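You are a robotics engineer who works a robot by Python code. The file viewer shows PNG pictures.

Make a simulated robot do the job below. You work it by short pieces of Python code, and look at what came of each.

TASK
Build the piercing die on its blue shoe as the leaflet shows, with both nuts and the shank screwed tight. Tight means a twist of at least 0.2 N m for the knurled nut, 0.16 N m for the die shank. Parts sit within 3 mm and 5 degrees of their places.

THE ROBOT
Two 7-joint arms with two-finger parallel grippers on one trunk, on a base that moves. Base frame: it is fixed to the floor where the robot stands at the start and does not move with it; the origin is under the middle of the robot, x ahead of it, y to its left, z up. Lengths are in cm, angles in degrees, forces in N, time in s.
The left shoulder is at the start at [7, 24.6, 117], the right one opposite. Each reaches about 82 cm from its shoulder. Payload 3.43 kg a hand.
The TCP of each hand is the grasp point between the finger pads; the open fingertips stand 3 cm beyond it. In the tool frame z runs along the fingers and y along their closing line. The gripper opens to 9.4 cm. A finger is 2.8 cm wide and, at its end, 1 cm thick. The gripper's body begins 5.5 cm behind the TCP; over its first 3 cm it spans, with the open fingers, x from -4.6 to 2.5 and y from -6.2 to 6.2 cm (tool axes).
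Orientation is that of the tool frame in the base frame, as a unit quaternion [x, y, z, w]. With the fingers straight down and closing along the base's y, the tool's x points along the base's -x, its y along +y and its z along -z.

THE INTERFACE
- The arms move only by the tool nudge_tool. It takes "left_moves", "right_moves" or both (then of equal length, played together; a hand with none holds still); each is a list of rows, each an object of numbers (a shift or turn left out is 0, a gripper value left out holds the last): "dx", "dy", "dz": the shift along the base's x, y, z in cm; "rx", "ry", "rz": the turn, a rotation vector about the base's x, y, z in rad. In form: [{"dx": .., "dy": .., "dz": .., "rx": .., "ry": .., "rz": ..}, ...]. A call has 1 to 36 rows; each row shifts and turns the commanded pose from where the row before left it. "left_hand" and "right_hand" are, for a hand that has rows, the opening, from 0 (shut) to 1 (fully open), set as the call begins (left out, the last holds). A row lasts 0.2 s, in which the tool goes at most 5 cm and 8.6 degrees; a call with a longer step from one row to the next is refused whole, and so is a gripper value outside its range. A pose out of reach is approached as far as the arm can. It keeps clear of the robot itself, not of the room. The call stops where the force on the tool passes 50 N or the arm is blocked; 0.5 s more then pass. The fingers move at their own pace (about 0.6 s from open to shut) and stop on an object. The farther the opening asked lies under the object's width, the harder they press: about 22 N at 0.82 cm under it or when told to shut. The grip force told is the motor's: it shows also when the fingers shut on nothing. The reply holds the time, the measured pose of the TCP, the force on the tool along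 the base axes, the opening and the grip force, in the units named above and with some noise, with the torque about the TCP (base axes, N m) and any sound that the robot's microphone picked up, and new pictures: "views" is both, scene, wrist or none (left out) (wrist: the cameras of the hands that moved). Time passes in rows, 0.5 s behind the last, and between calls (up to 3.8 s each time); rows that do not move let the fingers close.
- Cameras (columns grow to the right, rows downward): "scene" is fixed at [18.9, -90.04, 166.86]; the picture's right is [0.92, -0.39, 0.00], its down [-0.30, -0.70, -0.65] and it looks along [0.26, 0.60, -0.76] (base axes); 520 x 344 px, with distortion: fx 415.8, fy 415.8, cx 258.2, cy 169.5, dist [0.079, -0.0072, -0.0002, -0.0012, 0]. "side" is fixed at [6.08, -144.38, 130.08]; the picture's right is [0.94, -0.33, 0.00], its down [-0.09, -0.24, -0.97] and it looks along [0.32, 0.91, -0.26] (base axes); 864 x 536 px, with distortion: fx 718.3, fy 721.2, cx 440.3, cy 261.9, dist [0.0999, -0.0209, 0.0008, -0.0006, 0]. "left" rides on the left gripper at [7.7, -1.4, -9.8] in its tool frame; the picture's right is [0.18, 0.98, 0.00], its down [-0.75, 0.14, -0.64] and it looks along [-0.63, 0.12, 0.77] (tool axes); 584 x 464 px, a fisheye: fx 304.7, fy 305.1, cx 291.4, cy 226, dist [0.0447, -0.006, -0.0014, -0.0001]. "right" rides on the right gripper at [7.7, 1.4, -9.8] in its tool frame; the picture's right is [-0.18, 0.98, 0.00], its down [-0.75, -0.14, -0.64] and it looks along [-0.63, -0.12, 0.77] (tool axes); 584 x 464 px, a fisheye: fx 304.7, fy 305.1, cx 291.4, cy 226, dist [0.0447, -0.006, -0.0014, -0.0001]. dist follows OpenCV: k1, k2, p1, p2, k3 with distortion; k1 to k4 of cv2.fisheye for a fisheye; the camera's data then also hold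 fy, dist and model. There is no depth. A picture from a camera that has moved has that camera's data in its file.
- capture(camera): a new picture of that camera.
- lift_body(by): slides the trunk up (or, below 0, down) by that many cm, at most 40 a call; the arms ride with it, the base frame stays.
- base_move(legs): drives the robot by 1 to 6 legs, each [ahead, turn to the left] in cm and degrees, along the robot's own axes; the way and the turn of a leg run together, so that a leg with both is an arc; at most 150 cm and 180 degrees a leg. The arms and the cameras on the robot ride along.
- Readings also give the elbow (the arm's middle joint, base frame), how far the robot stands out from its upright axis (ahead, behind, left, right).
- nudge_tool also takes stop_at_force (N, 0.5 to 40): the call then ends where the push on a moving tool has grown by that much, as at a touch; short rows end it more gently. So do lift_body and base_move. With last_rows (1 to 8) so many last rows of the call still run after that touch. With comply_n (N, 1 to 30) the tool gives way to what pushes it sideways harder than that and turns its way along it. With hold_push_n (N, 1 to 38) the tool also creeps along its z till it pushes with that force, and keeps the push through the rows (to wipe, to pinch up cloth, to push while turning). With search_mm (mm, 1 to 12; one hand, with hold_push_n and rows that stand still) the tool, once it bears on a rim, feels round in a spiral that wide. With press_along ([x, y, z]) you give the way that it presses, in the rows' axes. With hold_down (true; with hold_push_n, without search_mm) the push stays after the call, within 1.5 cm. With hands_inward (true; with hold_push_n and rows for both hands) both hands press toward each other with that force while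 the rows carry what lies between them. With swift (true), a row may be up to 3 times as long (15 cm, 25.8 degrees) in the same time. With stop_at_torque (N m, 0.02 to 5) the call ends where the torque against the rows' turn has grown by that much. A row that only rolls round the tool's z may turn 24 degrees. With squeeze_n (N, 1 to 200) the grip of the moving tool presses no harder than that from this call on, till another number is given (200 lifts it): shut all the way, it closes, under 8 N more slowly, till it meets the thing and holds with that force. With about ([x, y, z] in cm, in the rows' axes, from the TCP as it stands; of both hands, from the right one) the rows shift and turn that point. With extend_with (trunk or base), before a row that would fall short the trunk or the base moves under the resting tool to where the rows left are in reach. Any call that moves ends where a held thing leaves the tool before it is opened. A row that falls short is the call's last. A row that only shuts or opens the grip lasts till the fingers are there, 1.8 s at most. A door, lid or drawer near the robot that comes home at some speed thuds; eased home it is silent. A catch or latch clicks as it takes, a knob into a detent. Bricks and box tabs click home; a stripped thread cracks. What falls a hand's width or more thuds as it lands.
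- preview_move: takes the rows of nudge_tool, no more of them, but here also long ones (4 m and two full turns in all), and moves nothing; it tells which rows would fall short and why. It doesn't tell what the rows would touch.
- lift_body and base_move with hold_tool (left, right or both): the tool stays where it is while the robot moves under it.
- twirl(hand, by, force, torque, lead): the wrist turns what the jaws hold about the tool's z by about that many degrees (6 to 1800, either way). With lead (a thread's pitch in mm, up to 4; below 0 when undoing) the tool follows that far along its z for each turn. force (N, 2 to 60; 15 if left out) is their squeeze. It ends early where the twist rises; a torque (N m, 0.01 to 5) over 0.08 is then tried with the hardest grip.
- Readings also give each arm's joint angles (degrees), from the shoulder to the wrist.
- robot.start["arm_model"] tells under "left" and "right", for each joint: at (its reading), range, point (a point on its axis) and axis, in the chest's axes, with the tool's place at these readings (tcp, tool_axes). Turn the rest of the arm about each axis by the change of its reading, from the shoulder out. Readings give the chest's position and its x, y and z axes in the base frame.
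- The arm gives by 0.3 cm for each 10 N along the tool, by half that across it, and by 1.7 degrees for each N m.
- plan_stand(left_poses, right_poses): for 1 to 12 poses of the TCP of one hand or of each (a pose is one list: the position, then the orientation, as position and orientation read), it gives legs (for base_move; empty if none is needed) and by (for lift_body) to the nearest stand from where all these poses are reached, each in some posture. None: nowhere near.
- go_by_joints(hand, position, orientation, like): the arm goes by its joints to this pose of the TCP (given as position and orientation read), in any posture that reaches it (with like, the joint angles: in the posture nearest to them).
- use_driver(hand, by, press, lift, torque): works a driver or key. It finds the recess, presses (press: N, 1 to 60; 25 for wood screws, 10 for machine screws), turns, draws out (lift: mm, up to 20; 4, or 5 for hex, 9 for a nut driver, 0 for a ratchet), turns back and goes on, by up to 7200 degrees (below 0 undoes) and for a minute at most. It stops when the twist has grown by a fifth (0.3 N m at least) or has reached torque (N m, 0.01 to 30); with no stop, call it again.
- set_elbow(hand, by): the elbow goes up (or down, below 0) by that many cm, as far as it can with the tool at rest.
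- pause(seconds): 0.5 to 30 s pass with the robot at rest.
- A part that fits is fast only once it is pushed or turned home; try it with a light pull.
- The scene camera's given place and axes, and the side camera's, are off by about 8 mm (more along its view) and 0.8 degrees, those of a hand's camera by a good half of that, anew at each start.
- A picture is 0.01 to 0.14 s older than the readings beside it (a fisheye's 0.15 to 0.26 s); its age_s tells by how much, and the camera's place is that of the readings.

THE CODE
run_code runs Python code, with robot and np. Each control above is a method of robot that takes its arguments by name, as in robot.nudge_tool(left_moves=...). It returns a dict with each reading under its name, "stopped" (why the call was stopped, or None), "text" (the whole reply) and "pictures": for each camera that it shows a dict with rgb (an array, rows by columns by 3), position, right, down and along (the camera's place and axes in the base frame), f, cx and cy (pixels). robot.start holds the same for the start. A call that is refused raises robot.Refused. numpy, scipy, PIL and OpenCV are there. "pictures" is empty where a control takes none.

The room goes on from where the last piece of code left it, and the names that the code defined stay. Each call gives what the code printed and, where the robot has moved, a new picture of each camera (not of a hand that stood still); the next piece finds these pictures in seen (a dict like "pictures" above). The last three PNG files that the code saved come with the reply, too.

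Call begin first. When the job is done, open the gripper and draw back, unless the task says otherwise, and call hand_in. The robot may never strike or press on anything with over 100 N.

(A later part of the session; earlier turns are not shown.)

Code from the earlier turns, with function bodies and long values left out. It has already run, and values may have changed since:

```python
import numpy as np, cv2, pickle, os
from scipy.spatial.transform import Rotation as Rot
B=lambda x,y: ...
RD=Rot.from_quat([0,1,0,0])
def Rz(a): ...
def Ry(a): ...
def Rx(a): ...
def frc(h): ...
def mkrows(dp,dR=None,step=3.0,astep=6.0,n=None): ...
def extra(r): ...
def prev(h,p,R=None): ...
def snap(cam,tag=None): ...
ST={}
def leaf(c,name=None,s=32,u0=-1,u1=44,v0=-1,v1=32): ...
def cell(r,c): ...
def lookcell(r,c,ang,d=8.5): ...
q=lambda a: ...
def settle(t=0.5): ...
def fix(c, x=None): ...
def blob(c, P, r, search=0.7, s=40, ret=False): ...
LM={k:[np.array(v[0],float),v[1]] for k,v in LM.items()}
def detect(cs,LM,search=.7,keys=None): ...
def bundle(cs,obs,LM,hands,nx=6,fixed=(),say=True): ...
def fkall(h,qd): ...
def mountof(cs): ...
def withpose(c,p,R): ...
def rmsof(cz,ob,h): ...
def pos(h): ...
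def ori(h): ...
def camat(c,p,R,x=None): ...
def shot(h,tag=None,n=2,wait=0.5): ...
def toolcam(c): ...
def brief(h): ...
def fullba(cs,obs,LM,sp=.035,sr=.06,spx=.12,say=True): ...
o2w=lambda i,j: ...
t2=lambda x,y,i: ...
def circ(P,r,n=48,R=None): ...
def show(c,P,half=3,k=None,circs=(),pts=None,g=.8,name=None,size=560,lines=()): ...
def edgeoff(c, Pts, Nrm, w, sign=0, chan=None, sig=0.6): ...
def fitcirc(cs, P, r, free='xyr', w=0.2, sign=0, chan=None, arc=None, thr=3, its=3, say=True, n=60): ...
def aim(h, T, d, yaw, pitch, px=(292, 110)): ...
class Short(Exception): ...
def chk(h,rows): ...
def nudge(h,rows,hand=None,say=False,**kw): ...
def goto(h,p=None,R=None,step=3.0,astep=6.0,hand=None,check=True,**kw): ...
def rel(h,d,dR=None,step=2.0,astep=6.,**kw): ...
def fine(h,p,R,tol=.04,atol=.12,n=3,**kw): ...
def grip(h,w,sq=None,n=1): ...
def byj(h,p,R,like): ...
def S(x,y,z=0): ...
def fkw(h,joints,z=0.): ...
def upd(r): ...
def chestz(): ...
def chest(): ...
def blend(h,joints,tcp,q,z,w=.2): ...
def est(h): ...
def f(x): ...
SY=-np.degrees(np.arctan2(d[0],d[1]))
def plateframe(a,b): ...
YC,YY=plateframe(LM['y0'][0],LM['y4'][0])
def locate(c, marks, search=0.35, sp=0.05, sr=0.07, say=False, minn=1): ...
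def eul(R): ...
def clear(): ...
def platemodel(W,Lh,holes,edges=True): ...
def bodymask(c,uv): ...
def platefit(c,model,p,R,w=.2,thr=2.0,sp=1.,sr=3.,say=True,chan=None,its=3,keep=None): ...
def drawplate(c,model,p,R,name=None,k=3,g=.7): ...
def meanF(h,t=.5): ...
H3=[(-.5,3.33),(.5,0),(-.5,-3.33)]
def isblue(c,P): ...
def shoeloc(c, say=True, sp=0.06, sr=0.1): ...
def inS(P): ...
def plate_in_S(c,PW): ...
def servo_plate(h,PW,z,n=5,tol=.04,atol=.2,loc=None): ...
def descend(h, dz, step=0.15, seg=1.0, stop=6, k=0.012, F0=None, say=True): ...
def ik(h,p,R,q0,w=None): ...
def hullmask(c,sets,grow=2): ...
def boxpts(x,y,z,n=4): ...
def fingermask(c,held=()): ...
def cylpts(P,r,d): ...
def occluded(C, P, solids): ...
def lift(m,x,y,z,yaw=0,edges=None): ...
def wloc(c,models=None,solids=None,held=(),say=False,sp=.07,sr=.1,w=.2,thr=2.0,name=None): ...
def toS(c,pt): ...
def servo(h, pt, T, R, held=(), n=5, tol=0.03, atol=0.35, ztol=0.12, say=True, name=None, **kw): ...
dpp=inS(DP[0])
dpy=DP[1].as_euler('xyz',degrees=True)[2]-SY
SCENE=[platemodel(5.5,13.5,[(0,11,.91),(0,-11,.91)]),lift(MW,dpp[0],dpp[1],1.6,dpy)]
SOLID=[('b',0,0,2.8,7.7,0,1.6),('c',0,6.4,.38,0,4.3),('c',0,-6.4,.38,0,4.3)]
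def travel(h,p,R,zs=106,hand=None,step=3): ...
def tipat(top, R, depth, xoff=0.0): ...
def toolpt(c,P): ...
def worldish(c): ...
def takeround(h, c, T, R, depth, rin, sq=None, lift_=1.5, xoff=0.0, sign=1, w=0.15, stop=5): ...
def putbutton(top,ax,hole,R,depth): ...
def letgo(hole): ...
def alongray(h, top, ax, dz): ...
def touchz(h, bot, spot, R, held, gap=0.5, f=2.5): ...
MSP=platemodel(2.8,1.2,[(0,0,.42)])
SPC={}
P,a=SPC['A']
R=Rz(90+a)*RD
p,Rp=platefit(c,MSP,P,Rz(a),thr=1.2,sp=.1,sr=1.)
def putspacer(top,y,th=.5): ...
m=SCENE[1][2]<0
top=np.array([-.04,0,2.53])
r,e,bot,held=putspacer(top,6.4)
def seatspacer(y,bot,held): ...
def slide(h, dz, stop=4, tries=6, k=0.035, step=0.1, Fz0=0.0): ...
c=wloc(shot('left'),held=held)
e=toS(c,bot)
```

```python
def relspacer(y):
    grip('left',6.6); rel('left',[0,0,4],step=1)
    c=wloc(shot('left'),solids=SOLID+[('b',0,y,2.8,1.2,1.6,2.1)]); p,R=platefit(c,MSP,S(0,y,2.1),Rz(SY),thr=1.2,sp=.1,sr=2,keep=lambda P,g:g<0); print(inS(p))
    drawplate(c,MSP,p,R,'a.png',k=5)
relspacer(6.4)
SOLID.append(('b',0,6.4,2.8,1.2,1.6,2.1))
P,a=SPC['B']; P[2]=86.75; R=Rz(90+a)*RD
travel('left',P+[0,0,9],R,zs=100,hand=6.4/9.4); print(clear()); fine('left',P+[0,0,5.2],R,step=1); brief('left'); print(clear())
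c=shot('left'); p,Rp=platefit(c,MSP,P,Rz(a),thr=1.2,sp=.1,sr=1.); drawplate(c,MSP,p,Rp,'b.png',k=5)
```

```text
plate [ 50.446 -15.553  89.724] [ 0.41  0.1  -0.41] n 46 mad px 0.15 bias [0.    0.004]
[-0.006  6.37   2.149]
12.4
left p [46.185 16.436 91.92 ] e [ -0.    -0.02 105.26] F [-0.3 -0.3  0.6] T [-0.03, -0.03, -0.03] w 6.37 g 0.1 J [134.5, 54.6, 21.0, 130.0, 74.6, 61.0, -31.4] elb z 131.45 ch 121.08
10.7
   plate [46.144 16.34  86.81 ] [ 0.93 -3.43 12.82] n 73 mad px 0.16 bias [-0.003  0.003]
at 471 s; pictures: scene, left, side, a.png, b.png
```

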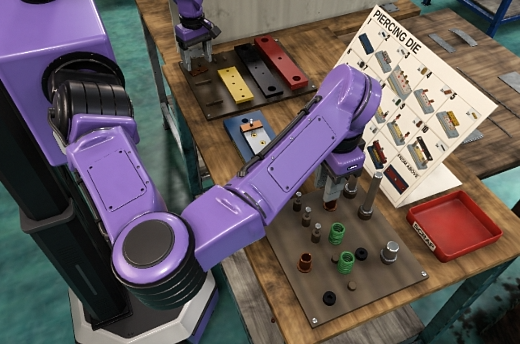

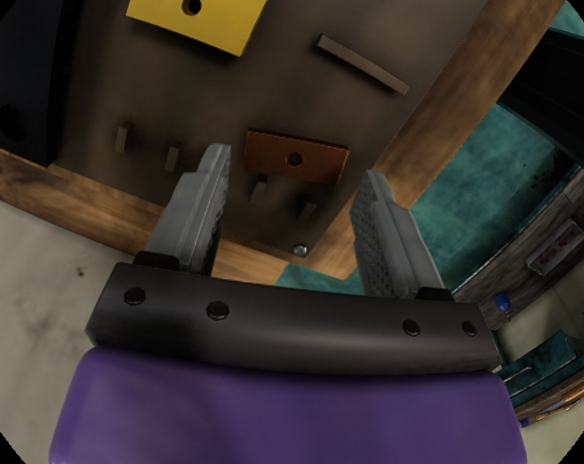

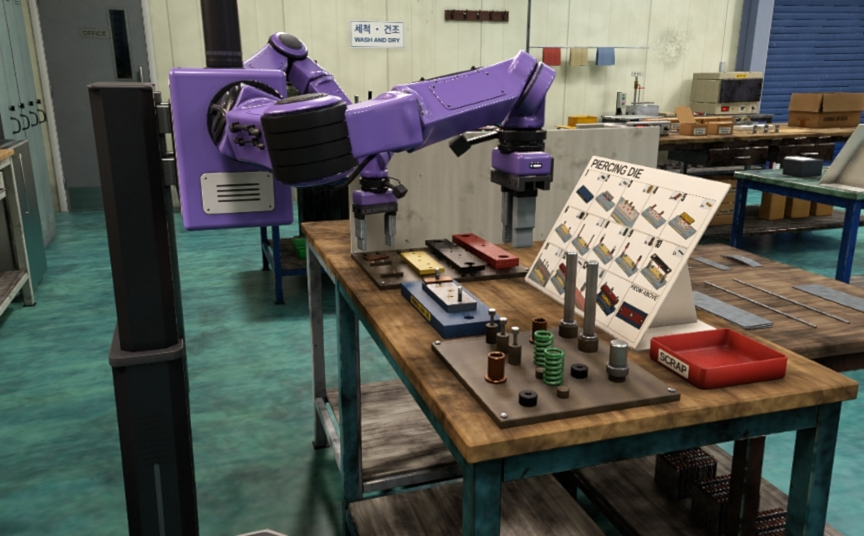

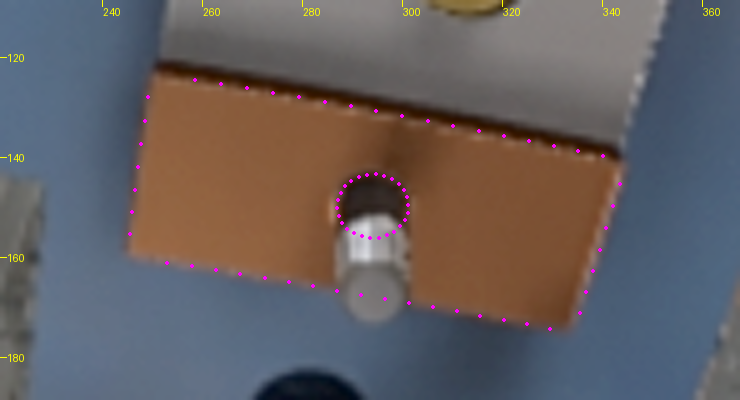

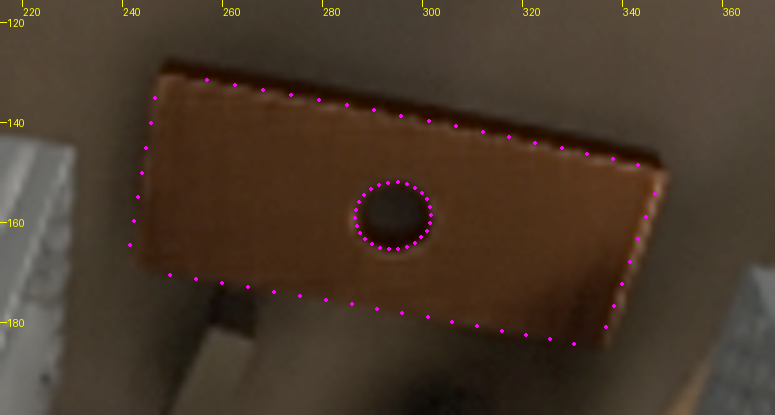

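```python
R=Rz(90+14.7)*RD
rel('left',np.array([46.17,16.37,89.9])-c['p'],R*c['R'].inv(),step=.5,stop_at_force=4); brief('left')
r=rel('left',[0,0,-1.1],step=.06,stop_at_force=2.5); print(meanF('left')); brief('left')
assert r['stopped'] and pos('left')[2]<89.4
rel('left',[0,0,.13],step=.13)
grip('left',0); brief('left')
rel('left',[0,0,2],step=.4); print(meanF('left')); brief('left')
c=shot('left'); tc=toolcam(c); pp,RR=platefit(tc,MSP,[0,0,2.5],(Rz(90)*RD).inv(),w=.25,thr=1.2,sr=1); drawplate(tc,MSP,pp,RR,'c.png',k=5)
top=alongray('left',pp,np.array([0,0,1.]),pp[2]-2.52); top[1]=0; print(top)
goto('left',[48,10,100],None); goto('left',[50,-10,100],Rz(90)*RD); brief('left')
prev('left',S(0,-6.4,4.6),Rz(90)*RD)
```

```text
left p [46.279 16.284 89.969] e [ -0.11   0.04 104.71] F [-0.4  0.4  0.6] T [-0.01, 0.02, 0.02] w 6.37 g 0.1 J [130.0, 53.2, 21.9, 128.5, 72.7, 58.1, -29.1] elb z 130.8 ch 121.08
   >> stopped in row 16 (left hand): the force on the tool changed by as much as was asked; the commanded pose now lies on the row's line, as far along as the tool got
[0.2 0.4 0.6]
left p [46.234 16.279 89.179] e [  0.03   0.03 104.72] F [0.2 0.4 0.6] T [-0.01, -0.01, 0.0] w 6.37 g 0.0 J [128.3, 52.8, 22.1, 127.9, 72.0, 57.1, -28.2] elb z 130.43 ch 121.08
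left p [46.218 16.235 89.242] e [  0.11   0.01 104.79] F [ 0.2  0.2 -0.1] T [-0.03, -0.02, 0.04] w 5.57 g 21.8 J [128.4, 52.8, 22.1, 127.9, 72.2, 57.2, -28.3] elb z 130.36 ch 121.08
[-0.6  0.5  0. ]
left p [46.26  16.301 91.293] e [  0.03   0.03 104.75] F [-0.6  0.5  0. ] T [-0.02, 0.02, 0.01] w 5.57 g 22.4 J [132.9, 54.1, 21.5, 129.5, 74.1, 60.1, -31.0] elb z 131.25 ch 121.08
   plate [-0.091  0.011  2.504] [-178.61   -0.25  -90.06] n 74 mad px 0.22 bias [ 0.002 -0.002]
[-0.101  0.     2.52 ]
left p [ 49.979  -9.95  100.01 ] e [-0.09  0.25 89.7 ] F [ 0.1  0.2 -0.3] T [0.03, 0.01, 0.0] w 5.57 g 22.6 J [120.5, 12.8, 58.0, 106.9, 95.3, 71.1, -31.3] elb z 134.1 ch 121.08
every row is in reach
at 485 s; pictures: scene, left, side, c.png
```

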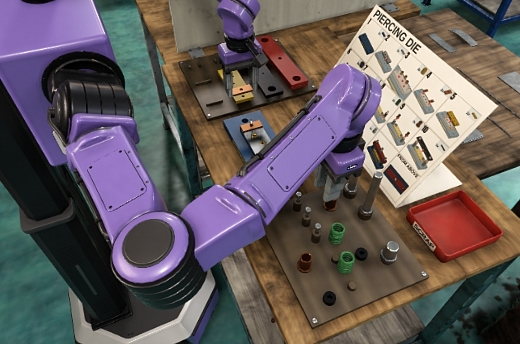

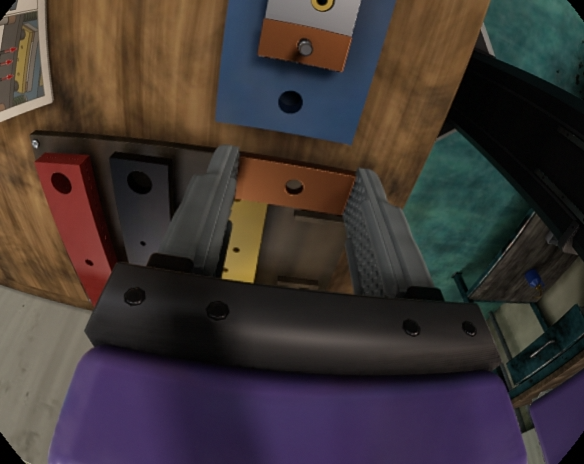

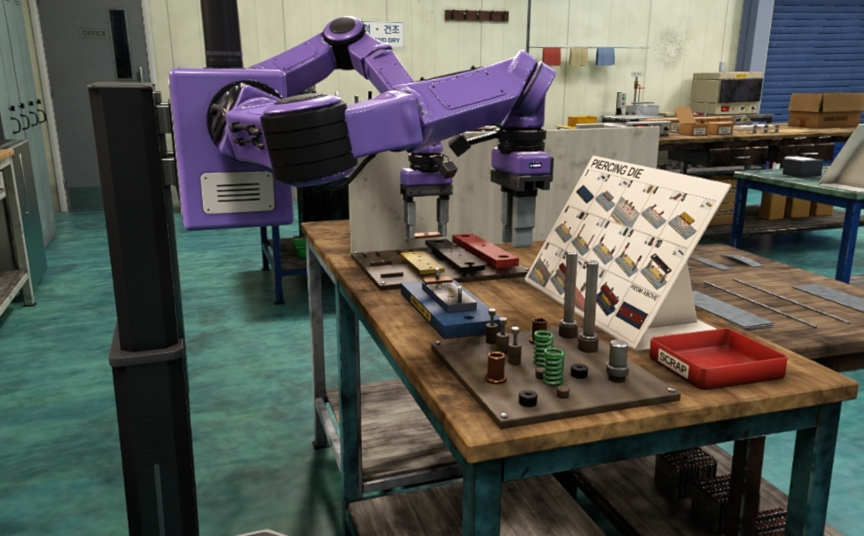

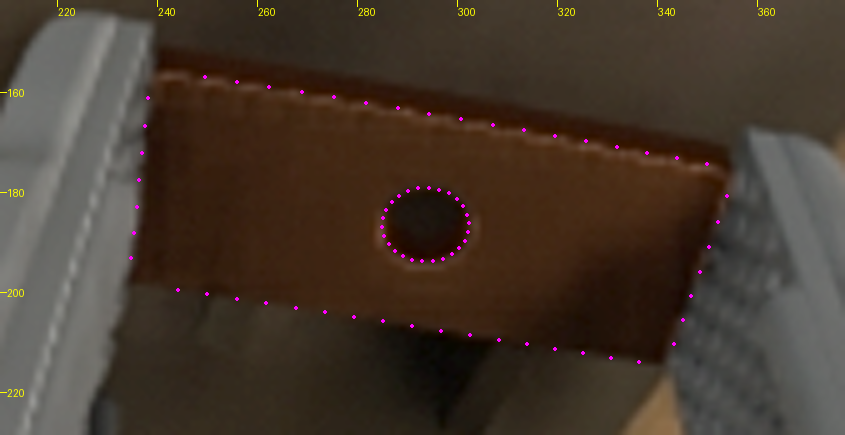

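```python
goto('right',[50,-58,108],RD)
upd(robot.set_elbow(hand='left',by=-5)); brief('left'); print(clear())
r,e,bot,held=putspacer(top,-6.4)
assert e[2]<-.5
r=slide('left',2.7+e[2]+.3,tries=4); print(meanF('left'))
c=wloc(shot('left'),held=held); e=toS(c,bot); print('bottom',e, eul(c['R']))
```

```text
left p [ 50.093  -9.893 100.142] e [-0.09  0.26 89.88] F [ 0.2 -0.2 -0.5] T [0.01, 0.0, 0.02] w 5.57 g 22.6 J [108.7, 18.2, 68.0, 106.7, 79.4, 82.9, -31.4] elb z 129.82 ch 121.79
19.8
   err [0.084 0.077 0.358] ang [0.07 0.04 0.07] n 183 mad 0.12 corr [-0.022 -0.001 -0.034]
   err [-0.035 -0.011  0.035] ang [0.02 0.13 0.08] n 183 mad 0.11 corr [-0.025  0.039 -0.013]
   err [ 0.036 -0.038 -0.047] ang [0.06 0.03 0.05] n 180 mad 0.11 corr [0.06  0.007 0.021]
   err [ 0.008 -0.027 -0.022] ang [0.01 0.05 0.08] n 183 mad 0.10 corr [ 0.011  0.01  -0.045]
left p [ 50.359 -28.461  95.118] e [-0.06  0.05 89.46] F [ 0.  -0.5 -0.4] T [-0.02, -0.03, -0.03] w 5.57 g 21.6 J [97.2, -18.9, 69.5, 65.8, 81.2, 85.9, -34.8] elb z 123.56 ch 121.24
[-0.9 -0.5 -1.6]
[-0.008 -0.01  -0.675]
   z 93.20 lat [ 0.    -0.039] F [-0.5  0.4  0.2] T [0.01, 0.0, -0.01]
   z 92.15 lat [0. 0.] F [-1.1 -0.1  0.1] T [0.04, 0.03, -0.01]
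   >> stopped in row 4 (left hand): the force on the tool changed by as much as was asked; the commanded pose now lies on the row's line, as far along as the tool got
   z 92.18 lat [0. 0.] F [-0.8  1.3  0.8] T [-0.03, 0.02, 0.0]
[-0.3  0.5  0.5]
bottom [ 0.027 -6.392  1.581] [-0.05  0.04 89.51]
at 509 s; pictures: scene, right, left, side, b.png, a.png
```

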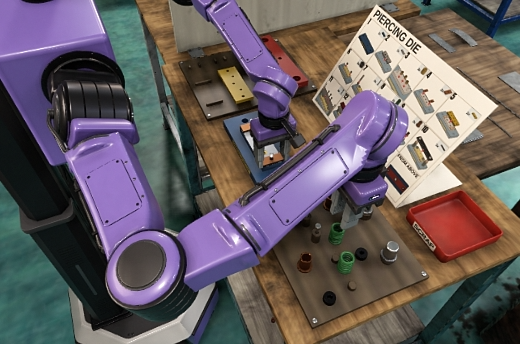

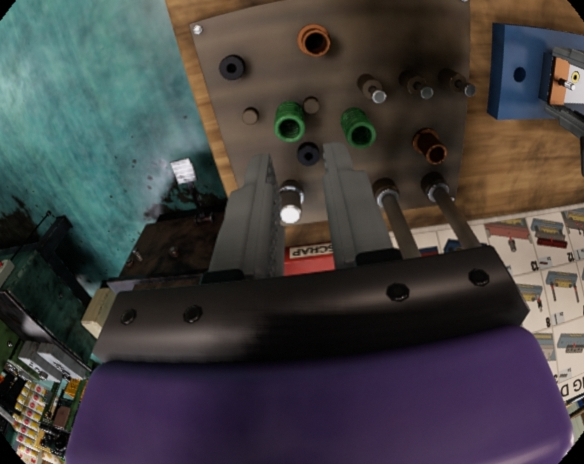

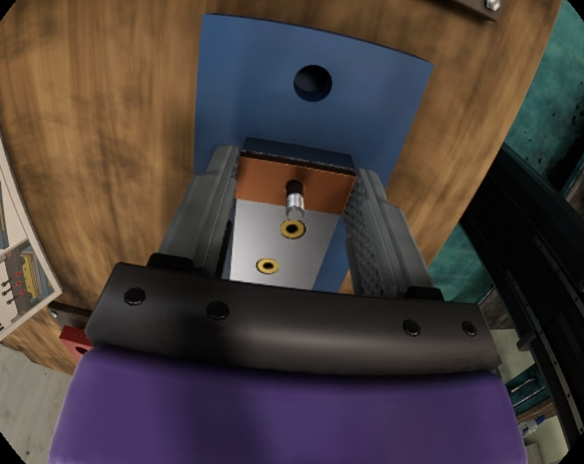

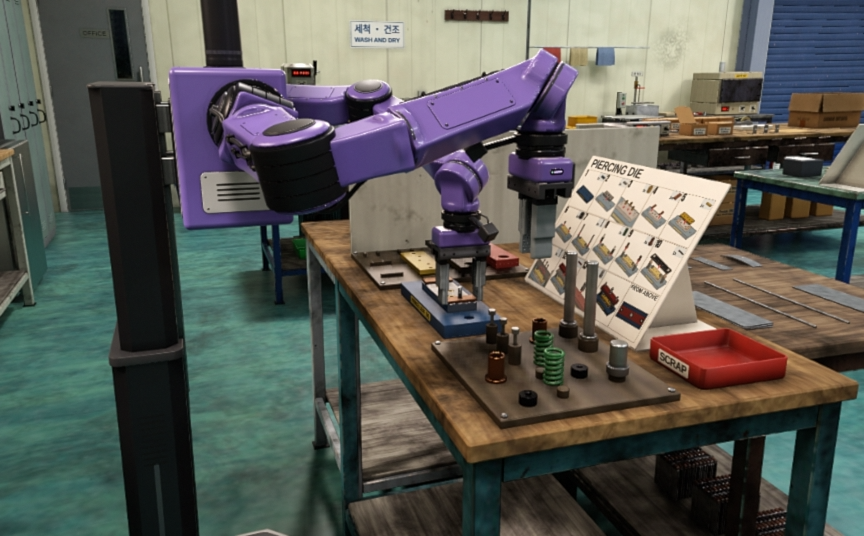

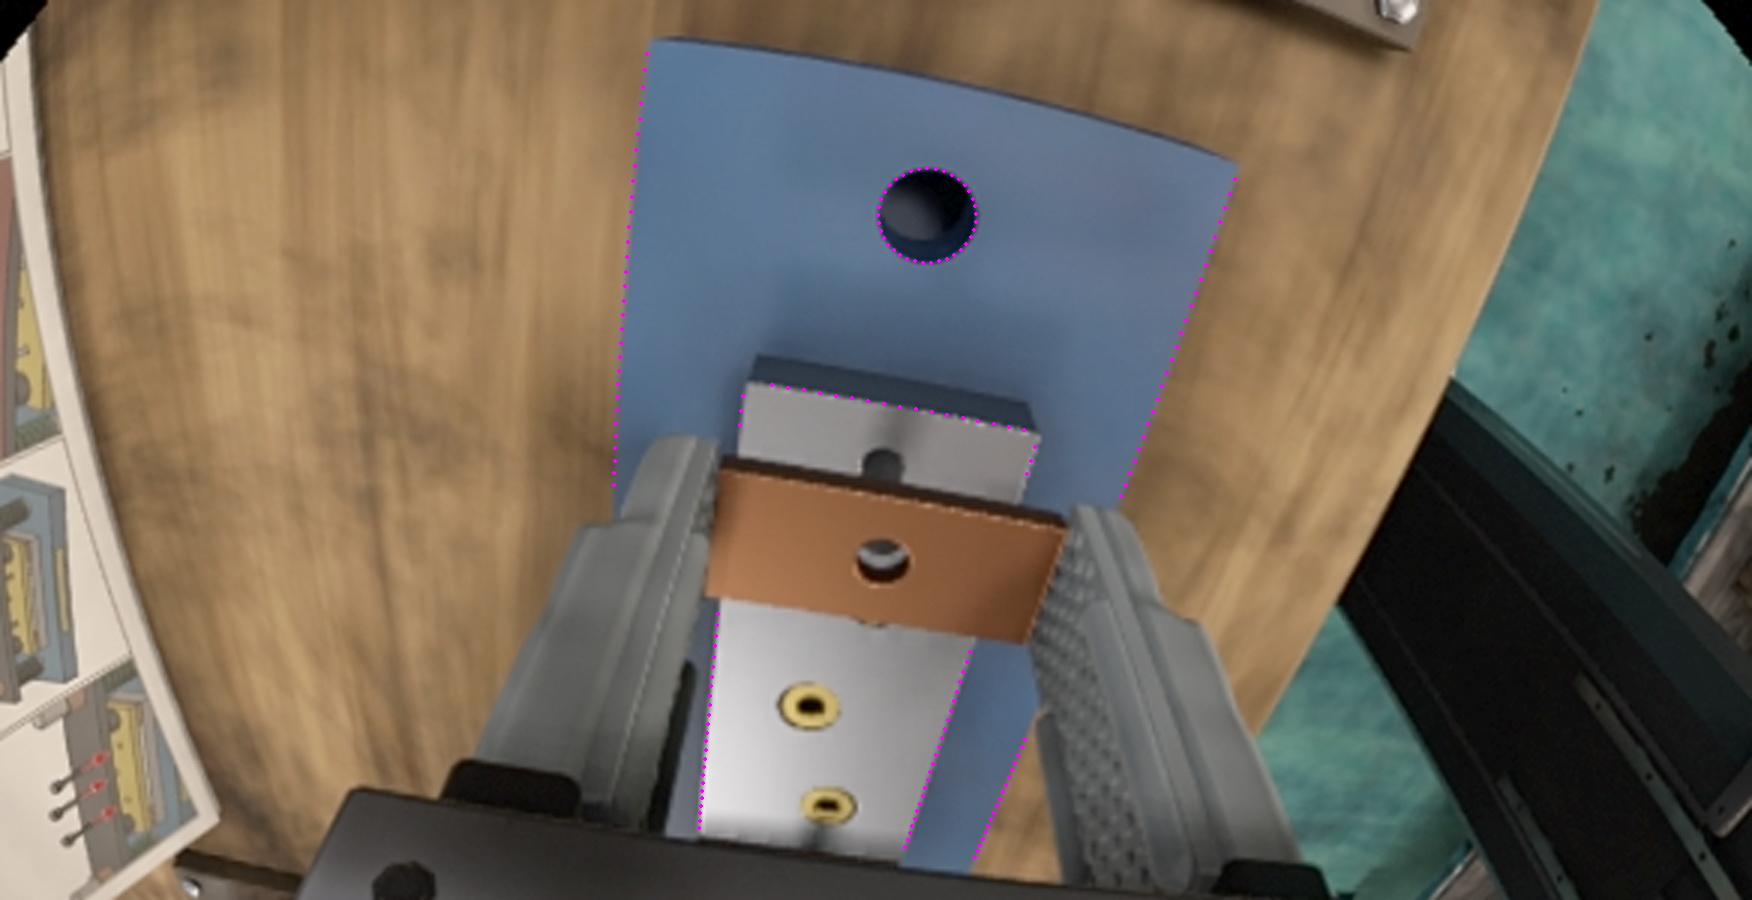

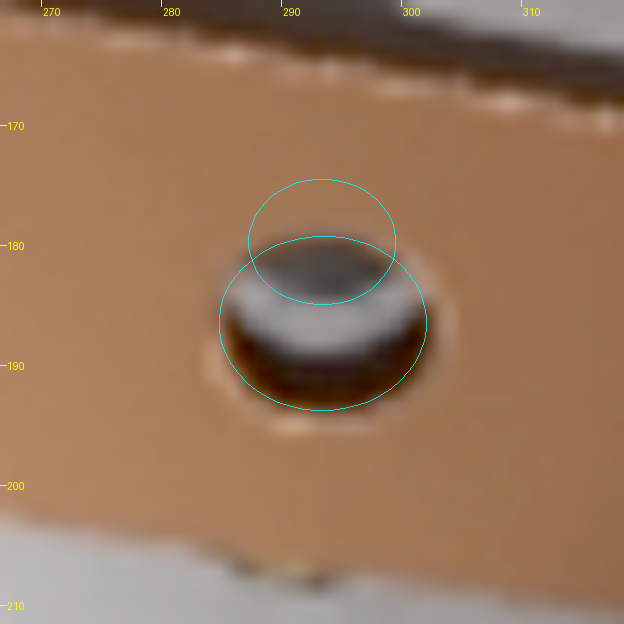

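```python
relspacer(-6.4)
SOLID.append(('b',0,-6.4,2.8,1.2,1.6,2.1))
goto('left',[50.4,-26,101],None); goto('left',[50,-8,103],Rz(90)*RD)
upd(robot.set_elbow(hand='left',by=6)); brief('left')
goto('left',[53,3,103],Rz(180)*RD); goto('left',[53.6,4.4,101],Rz(270+YY)*RD,hand=6.8/9.4); brief('left'); print(clear())
fine('left',YC+[0,0,5.5],Rz(270+YY)*RD,step=1.5); brief('left'); print(clear())
MY=platemodel(2.8,7.7,[(x,y,.335) for x,y in H3]+[(0,6.4,.42),(0,-6.4,.42)])
mk=[tuple(LM[k]) for k in LM if k[0] in 'y']
c=locate(shot('left'),mk,say=True); p,Rp=platefit(c,MY,YC,Rz(180+YY)); drawplate(c,MY,p,Rp,'b.png')
```

```text
plate [ 50.378 -28.355  89.72 ] [-0.33  0.95 -0.29] n 42 mad px 0.10 bias [0.    0.002]
[ 0.013 -6.432  2.145]
left p [ 49.927  -7.899 103.055] e [ 0.34 -0.11 89.96] F [-0.2 -0.7 -0.8] T [0.02, -0.03, -0.01] w 6.57 g 0.0 J [125.5, 16.6, 57.4, 109.6, 98.6, 73.3, -35.1] elb z 136.56 ch 121.26
left p [ 53.581   4.53  101.099] e [ -0.07  -0.09 -90.63] F [-0.3  0.  -0.4] T [-0.01, 0.01, -0.01] w 6.78 g 0.1 J [135.0, 28.1, 37.8, 114.2, 104.1, 63.9, 129.1] elb z 138.27 ch 121.25
22.8
left p [53.672  4.413 93.779] e [  0.01   0.16 -90.23] F [-1.   0.5  0.3] T [-0.02, 0.0, 0.02] w 6.78 g 0.0 J [125.8, 23.7, 34.6, 111.8, 100.2, 53.8, 136.9] elb z 135.22 ch 121.25
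20.3
   locate n 5 corr [ 0.015 -0.027 -0.041  0.011 -0.002 -0.056] px 0.031
   plate [53.676  4.437 88.242] [  0.23  -0.41 179.44] n 258 mad px 0.12 bias [0.007 0.001]
at 527 s; pictures: scene, left, side, a.png, b.png
```

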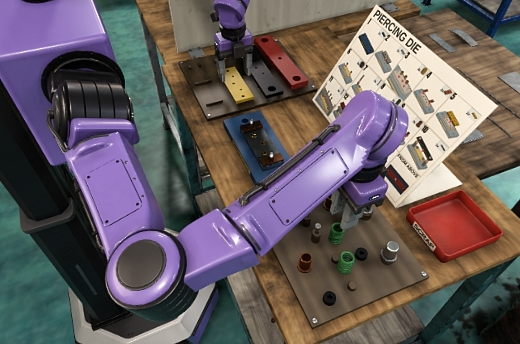

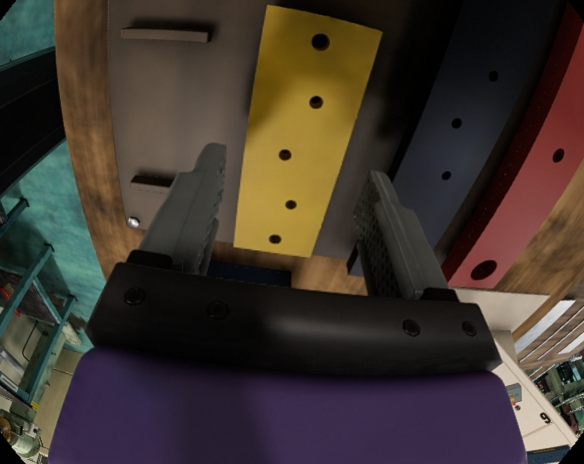

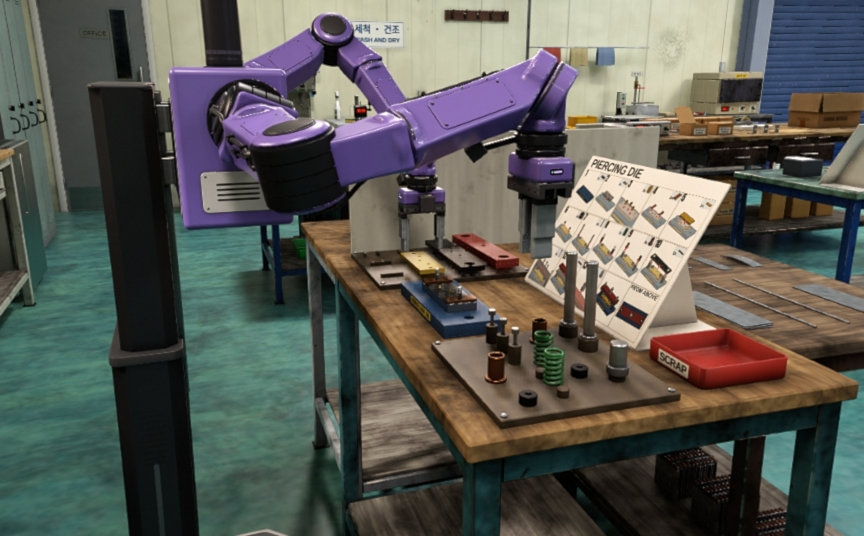

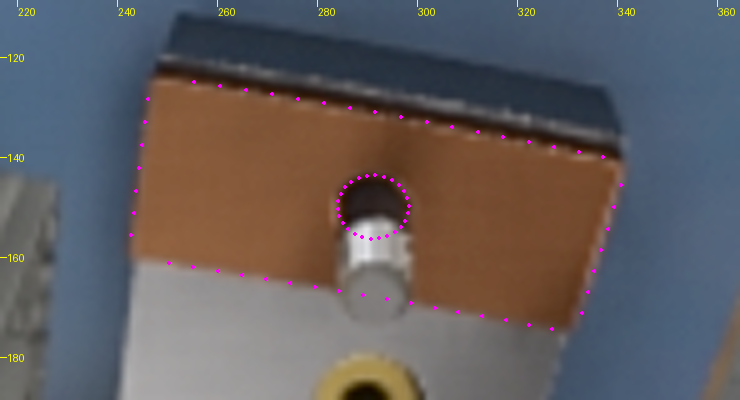

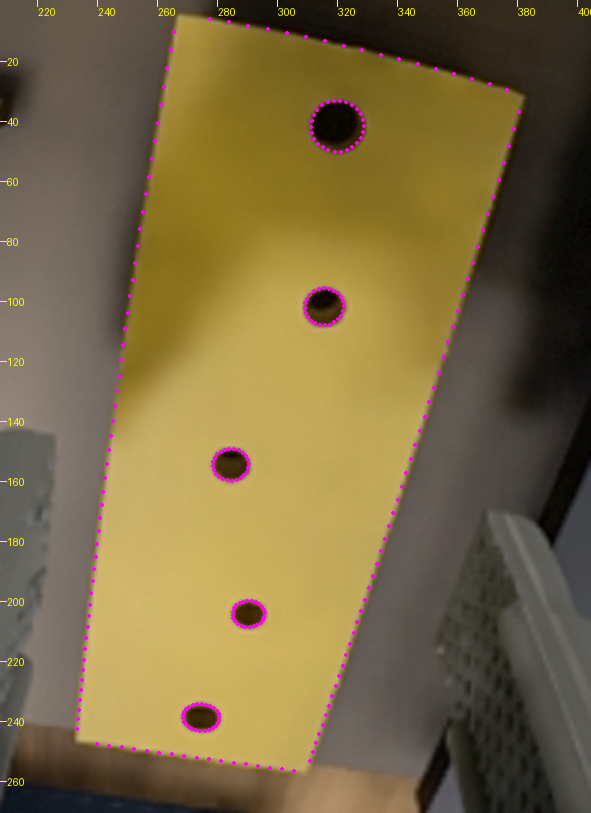

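```python
r=rel('left',np.array([YC[0],YC[1],90.2])-c['p'],Rz(270+YY)*RD*c['R'].inv(),step=.7,stop_at_force=5); assert not r['stopped']
grip('left',0); brief('left')
rel('left',[0,0,1.5],step=.3); print(meanF('left')); brief('left')
c=shot('left'); tc=toolcam(c); pp,RR=platefit(tc,MY,[0,0,1.93],(Rz(90)*RD).inv(),w=.3)
goto('left',[53,3,101],None,step=1.5)
goto('left',[53,1,101],Rz(180)*RD,astep=5); goto('left',[51,-6,100],Rz(90)*RD,astep=5); brief('left')
upd(robot.set_elbow(hand='left',by=-3))
goto('left',S(0,0,11),Rz(90+SY)*RD,step=1.5); brief('left')
c=shot('left'); tc=toolcam(c); pp,RR=platefit(tc,MY,pp,RR)
```

```text
left p [53.682  4.468 90.223] e [  0.39   0.08 -90.65] F [-0.8  0.8  0.1] T [0.13, -0.17, 0.07] w 5.62 g 22.0 J [120.9, 22.0, 33.3, 110.0, 97.2, 49.3, 140.5] elb z 133.04 ch 121.25
[ 0.   0.3 -6.9]
left p [53.641  4.507 91.587] e [  0.4    0.05 -90.72] F [ 0.   0.3 -6.9] T [0.01, 0.03, 0.03] w 5.62 g 21.8 J [123.0, 23.0, 33.8, 111.1, 98.0, 51.0, 139.1] elb z 134.05 ch 121.14
   plate [ 0.028 -0.001  1.911] [-179.8     0.61  -90.04] n 223 mad px 0.13 bias [ 0.011 -0.007]
left p [ 50.838  -6.109 100.039] e [ 0.13  0.12 89.96] F [ 0.4  0.1 -6. ] T [0.0, 0.01, 0.0] w 5.62 g 22.2 J [123.3, 18.1, 53.9, 110.2, 96.4, 69.4, -34.7] elb z 135.16 ch 121.1
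left p [ 50.413 -21.844  98.627] e [ 0.12 -0.03 89.47] F [ 0.5  0.4 -7.2] T [0.0, 0.01, 0.01] w 5.62 g 22.0 J [108.9, -6.6, 66.1, 84.0, 90.5, 80.0, -31.6] elb z 129.21 ch 121.23
   plate [0.033 0.002 1.903] [-179.87    0.23  -90.06] n 223 mad px 0.16 bias [ 0.01  -0.009]
at 547 s; pictures: scene, left, side
```

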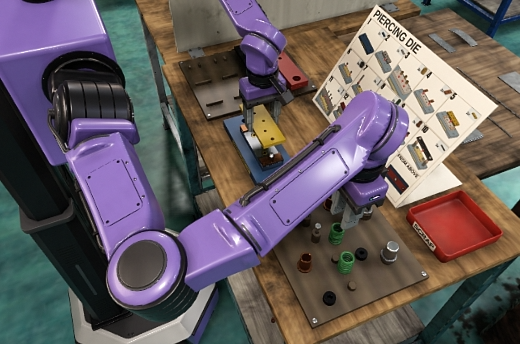

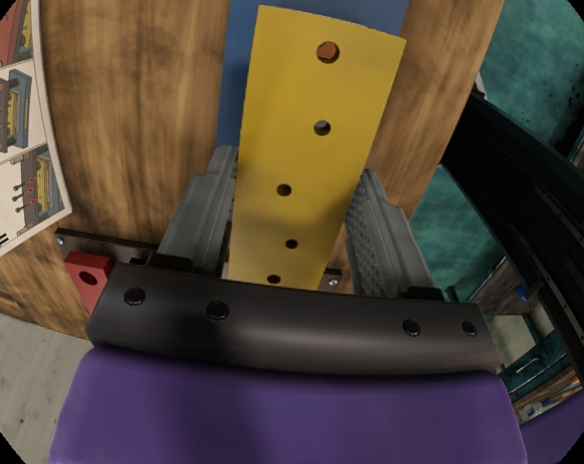

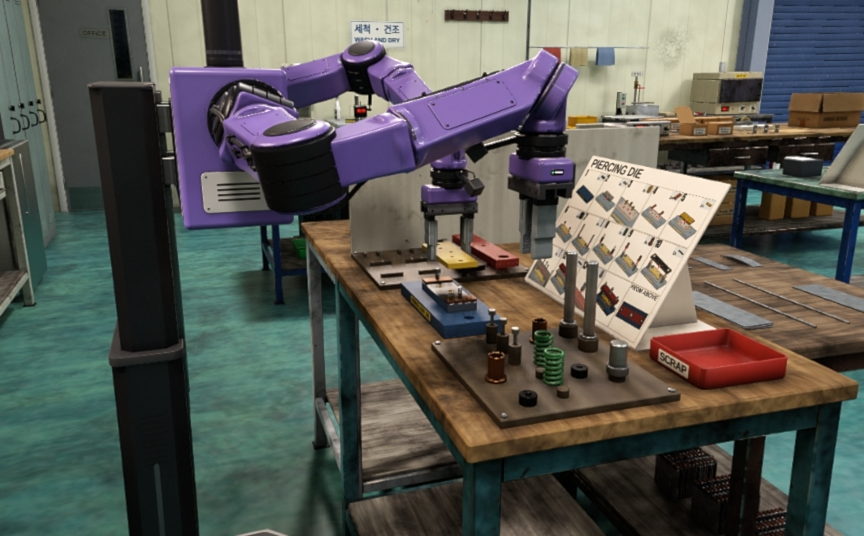

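```python
PY=(np.array([.03,0,1.907]),Rot.from_euler('xyz',[180.15,0,-90.05],degrees=True))
RT=Rz(SY)*PY[1].inv(); held=[boxpts((-7.9,7.9),(-2.95,2.95),(1.85,2.95),n=9)]
heldp=lambda L,W,z0,z1:[boxpts((a,a+2*L/8),(-W,W),(z0,z1),n=2) for a in np.linspace(-L,L,9)[:-1]]
held=heldp(7.9,2.95,1.85,2.95)
goto('left',S(0,0,4.3+1+.5)-RT.apply(PY[0]),RT,step=1)
c,e=servo('left',PY[0],[0,0,5.5],RT,held,tol=.04,atol=.22,name='b.png')
def studview(c,PW,th,name='a.png'):
    Ph=c['p']+c['R'].apply(PW[0]+PW[1].apply([0,-6.4,0]))
    show(c,Ph,1.0,circs=[(Ph,.42),(Ph-[0,0,th],.42),(S(0,-6.4,4.3),.31)],g=.5,name=name)
studview(c,PY,1.0)
```

```text
err [-0.004 -0.044  0.205] ang [-0.09 -0.14  0.09] n 57 mad 0.05 corr [ 0.055 -0.065 -0.001]
   err [0.048 0.067 0.066] ang [ 0.01  0.39 -0.37] n 84 mad 0.09 corr [ 0.017 -0.066 -0.011]
   err [-0.01  -0.002 -0.061] ang [ 0.28 -0.35  0.09] n 79 mad 0.10 corr [ 0.062 -0.    -0.039]
   err [-0.004  0.035  0.007] ang [-0.02  0.24  0.11] n 84 mad 0.05 corr [ 0.028 -0.    -0.011]
   err [-0.014 -0.004 -0.018] ang [-0.05  0.31  0.13] n 84 mad 0.07 corr [ 0.041 -0.    -0.015]
   err [-0.036 -0.058  0.003] ang [-0.35 -0.22 -0.35] n 67 mad 0.05 corr [ 0.003 -0.    -0.04 ]
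at 557 s; pictures: scene, left, side, b.png, a.png
```

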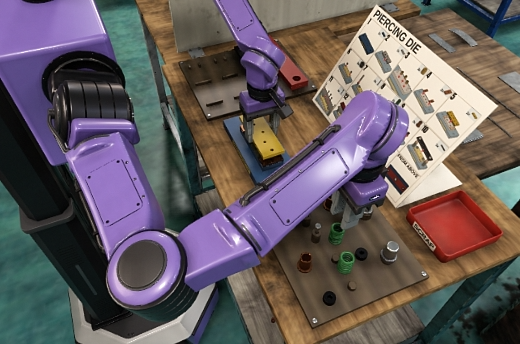

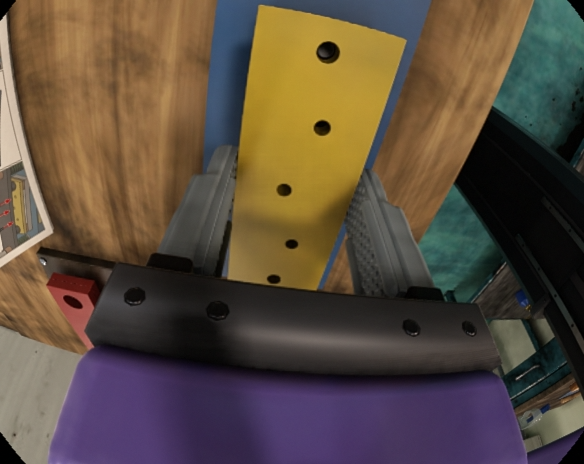

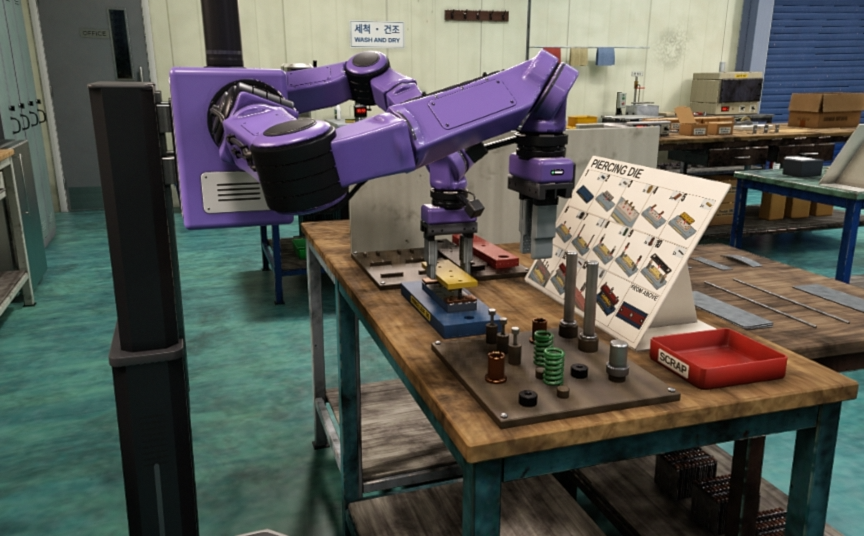

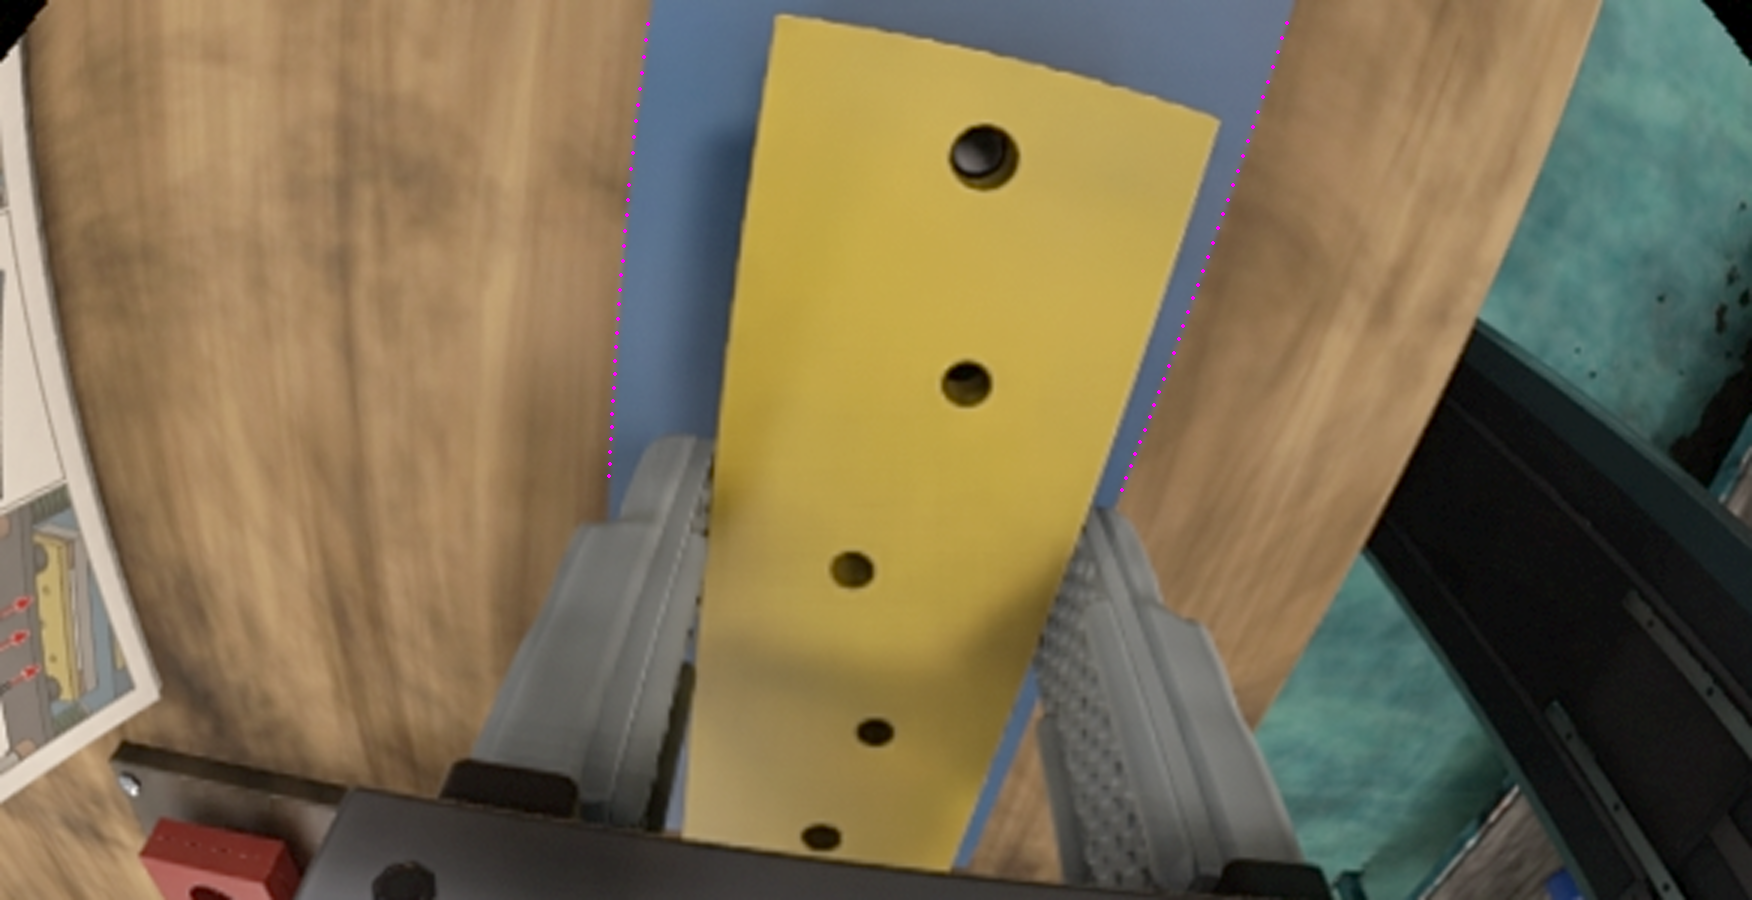

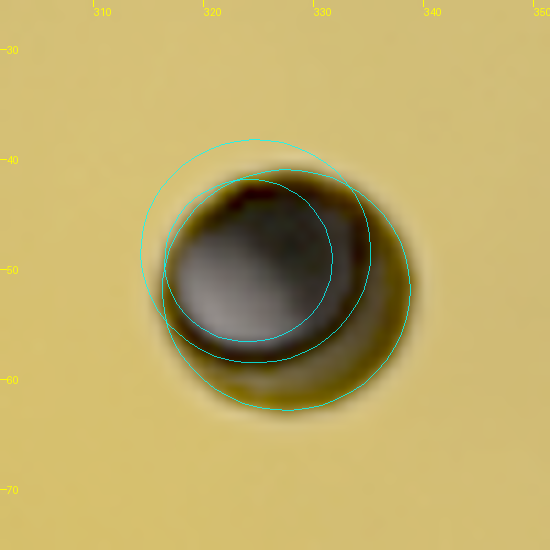

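```python
F0=meanF('left'); print(F0)
r=rel('left',[.02,.04,-.8],step=.08,stop_at_force=4); print(meanF('left'),ST['left_wrist_torque'])
c=wloc(shot('left'),held=held); e=toS(c,PY[0]); print(e,eul(c['R']))
if e[2]<5.0:
    r=slide('left',e[2]-3.1+.3,stop=6,tries=4); print(meanF('left'),ST['left_wrist_torque'])
    c=wloc(shot('left'),held=held); e=toS(c,PY[0]); print(e,eul(c['R']))
pp,RR=platefit(toolcam(c),MY,*PY)
```

```text
[ 0.  -0.2 -6.8]
[ 1.   0.3 -6.1] [0.01, -0.02, -0.05]
[-0.012 -0.056  4.759] [ 0.27 -0.13 89.86]
   >> stopped in row 11 (left hand): the force on the tool changed by as much as was asked; the commanded pose now lies on the row's line, as far along as the tool got
   z 93.65 lat [0. 0.] F [-0.9  0.2 -6.9] T [0.02, 0.02, -0.01]
   z 92.77 lat [-0.046  0.046] F [ 0.8 -0.2 -5.4] T [-0.01, 0.01, -0.02]
   >> stopped in row 5 (left hand): the force on the tool changed by as much as was asked; the commanded pose now lies on the row's line, as far along as the tool got
   z 92.69 lat [0.053 0.   ] F [-1.1  1.2 -4.2] T [-0.09, 0.02, -0.01]
[ 0.2 -0.3 -5. ] [-0.12, 0.03, -0.05]
[-0.006  0.07   3.219] [ 0.28  0.05 89.82]
   plate [ 0.058 -0.003  1.865] [179.85   0.05 -90.07] n 212 mad px 0.16 bias [ 0.01  -0.022]
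at 570 s; pictures: scene, left, side
```

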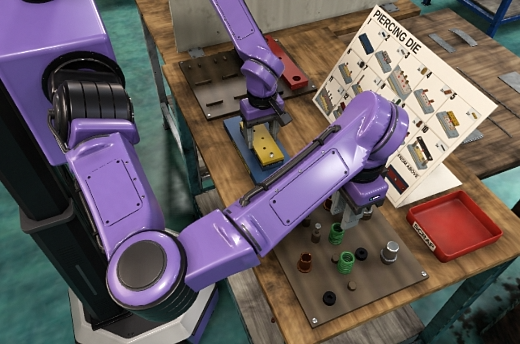

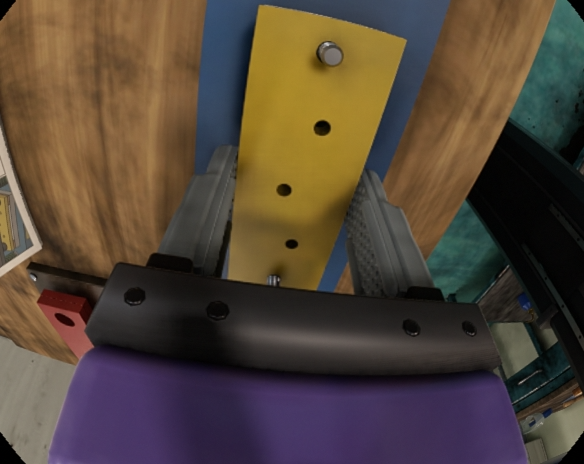

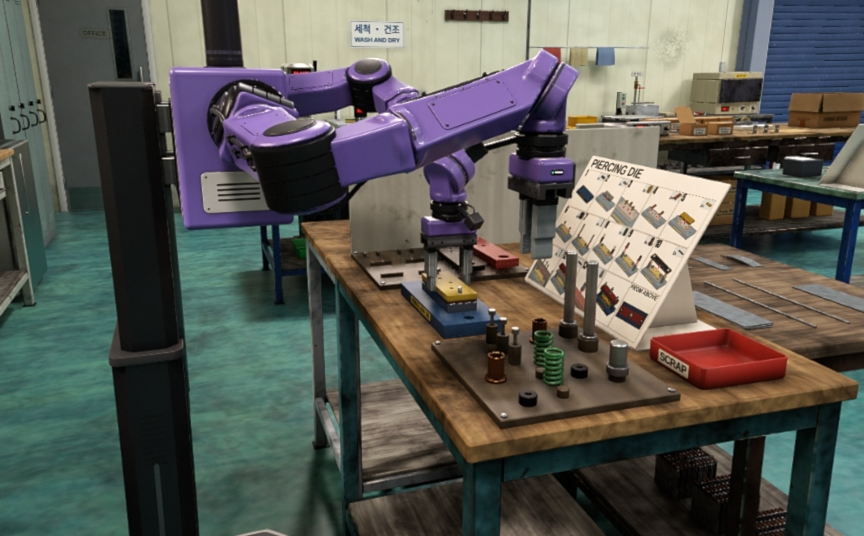

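```python
rel('left',[0,0,-.12],step=.06); print(meanF('left'),ST['left_wrist_torque'])
grip('left',7.2); rel('left',[0,0,6],step=1.5)
SCENE=[platemodel(5.5,13.5,[(0,11,.91),(0,-11,.91)])]
SOLID=[('b',0,0,2.8,7.7,0,3.2),('c',0,6.4,.38,0,4.3),('c',0,-6.4,.38,0,4.3)]
YV=[]
for p,R in (([50.4,-20,101],Rz(90)*RD),([47,-18,99],Rz(10)*RD),([47,-20,97],Rz(10)*Ry(-30)*RD)):
    goto('left',p,R,hand=1); c=wloc(shot('left'),say=True); YV.append(c); pp,RR=platefit(c,MY,S(0,0,3.2),Rz(SY),keep=lambda P,g:g<3); print(inS(pp))
show(c,S(0,0,2),10,name='a.png',size=1400,g=.7)
goto('left',[48,-14,104],Rz(10)*RD); goto('left',[50,4,108],Rz(0)*RD); print(clear())
```

```text
[ 1.3  0.2 -2.5] [-0.03, -0.01, -0.07]
   wloc n 203 mad px 0.11 corr [-0.01   0.018 -0.008 -0.038  0.043  0.1  ] sd [0.026 0.032 0.014]
   plate [ 50.377 -21.895  90.763] [-0.04  0.03 -0.3 ] n 182 mad px 0.09 bias [0.003 0.   ]
[-0.032  0.028  3.188]
   wloc n 284 mad px 0.09 corr [ 0.034 -0.023  0.007  0.027  0.042 -0.091] sd [0.012 0.021 0.01 ]
   plate [ 50.373 -21.9    90.777] [ 0.08  0.01 -0.3 ] n 186 mad px 0.10 bias [ 0.001 -0.003]
[-0.036  0.023  3.202]
   wloc n 200 mad px 0.07 corr [ 0.079 -0.036  0.045  0.043  0.05  -0.043] sd [0.007 0.021 0.006]
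   plate [ 50.394 -21.908  90.757] [ 0.06  0.02 -0.27] n 204 mad px 0.12 bias [ 0.004 -0.001]
[-0.015  0.016  3.182]
21.4
at 586 s; pictures: scene, left, side, a.png
```

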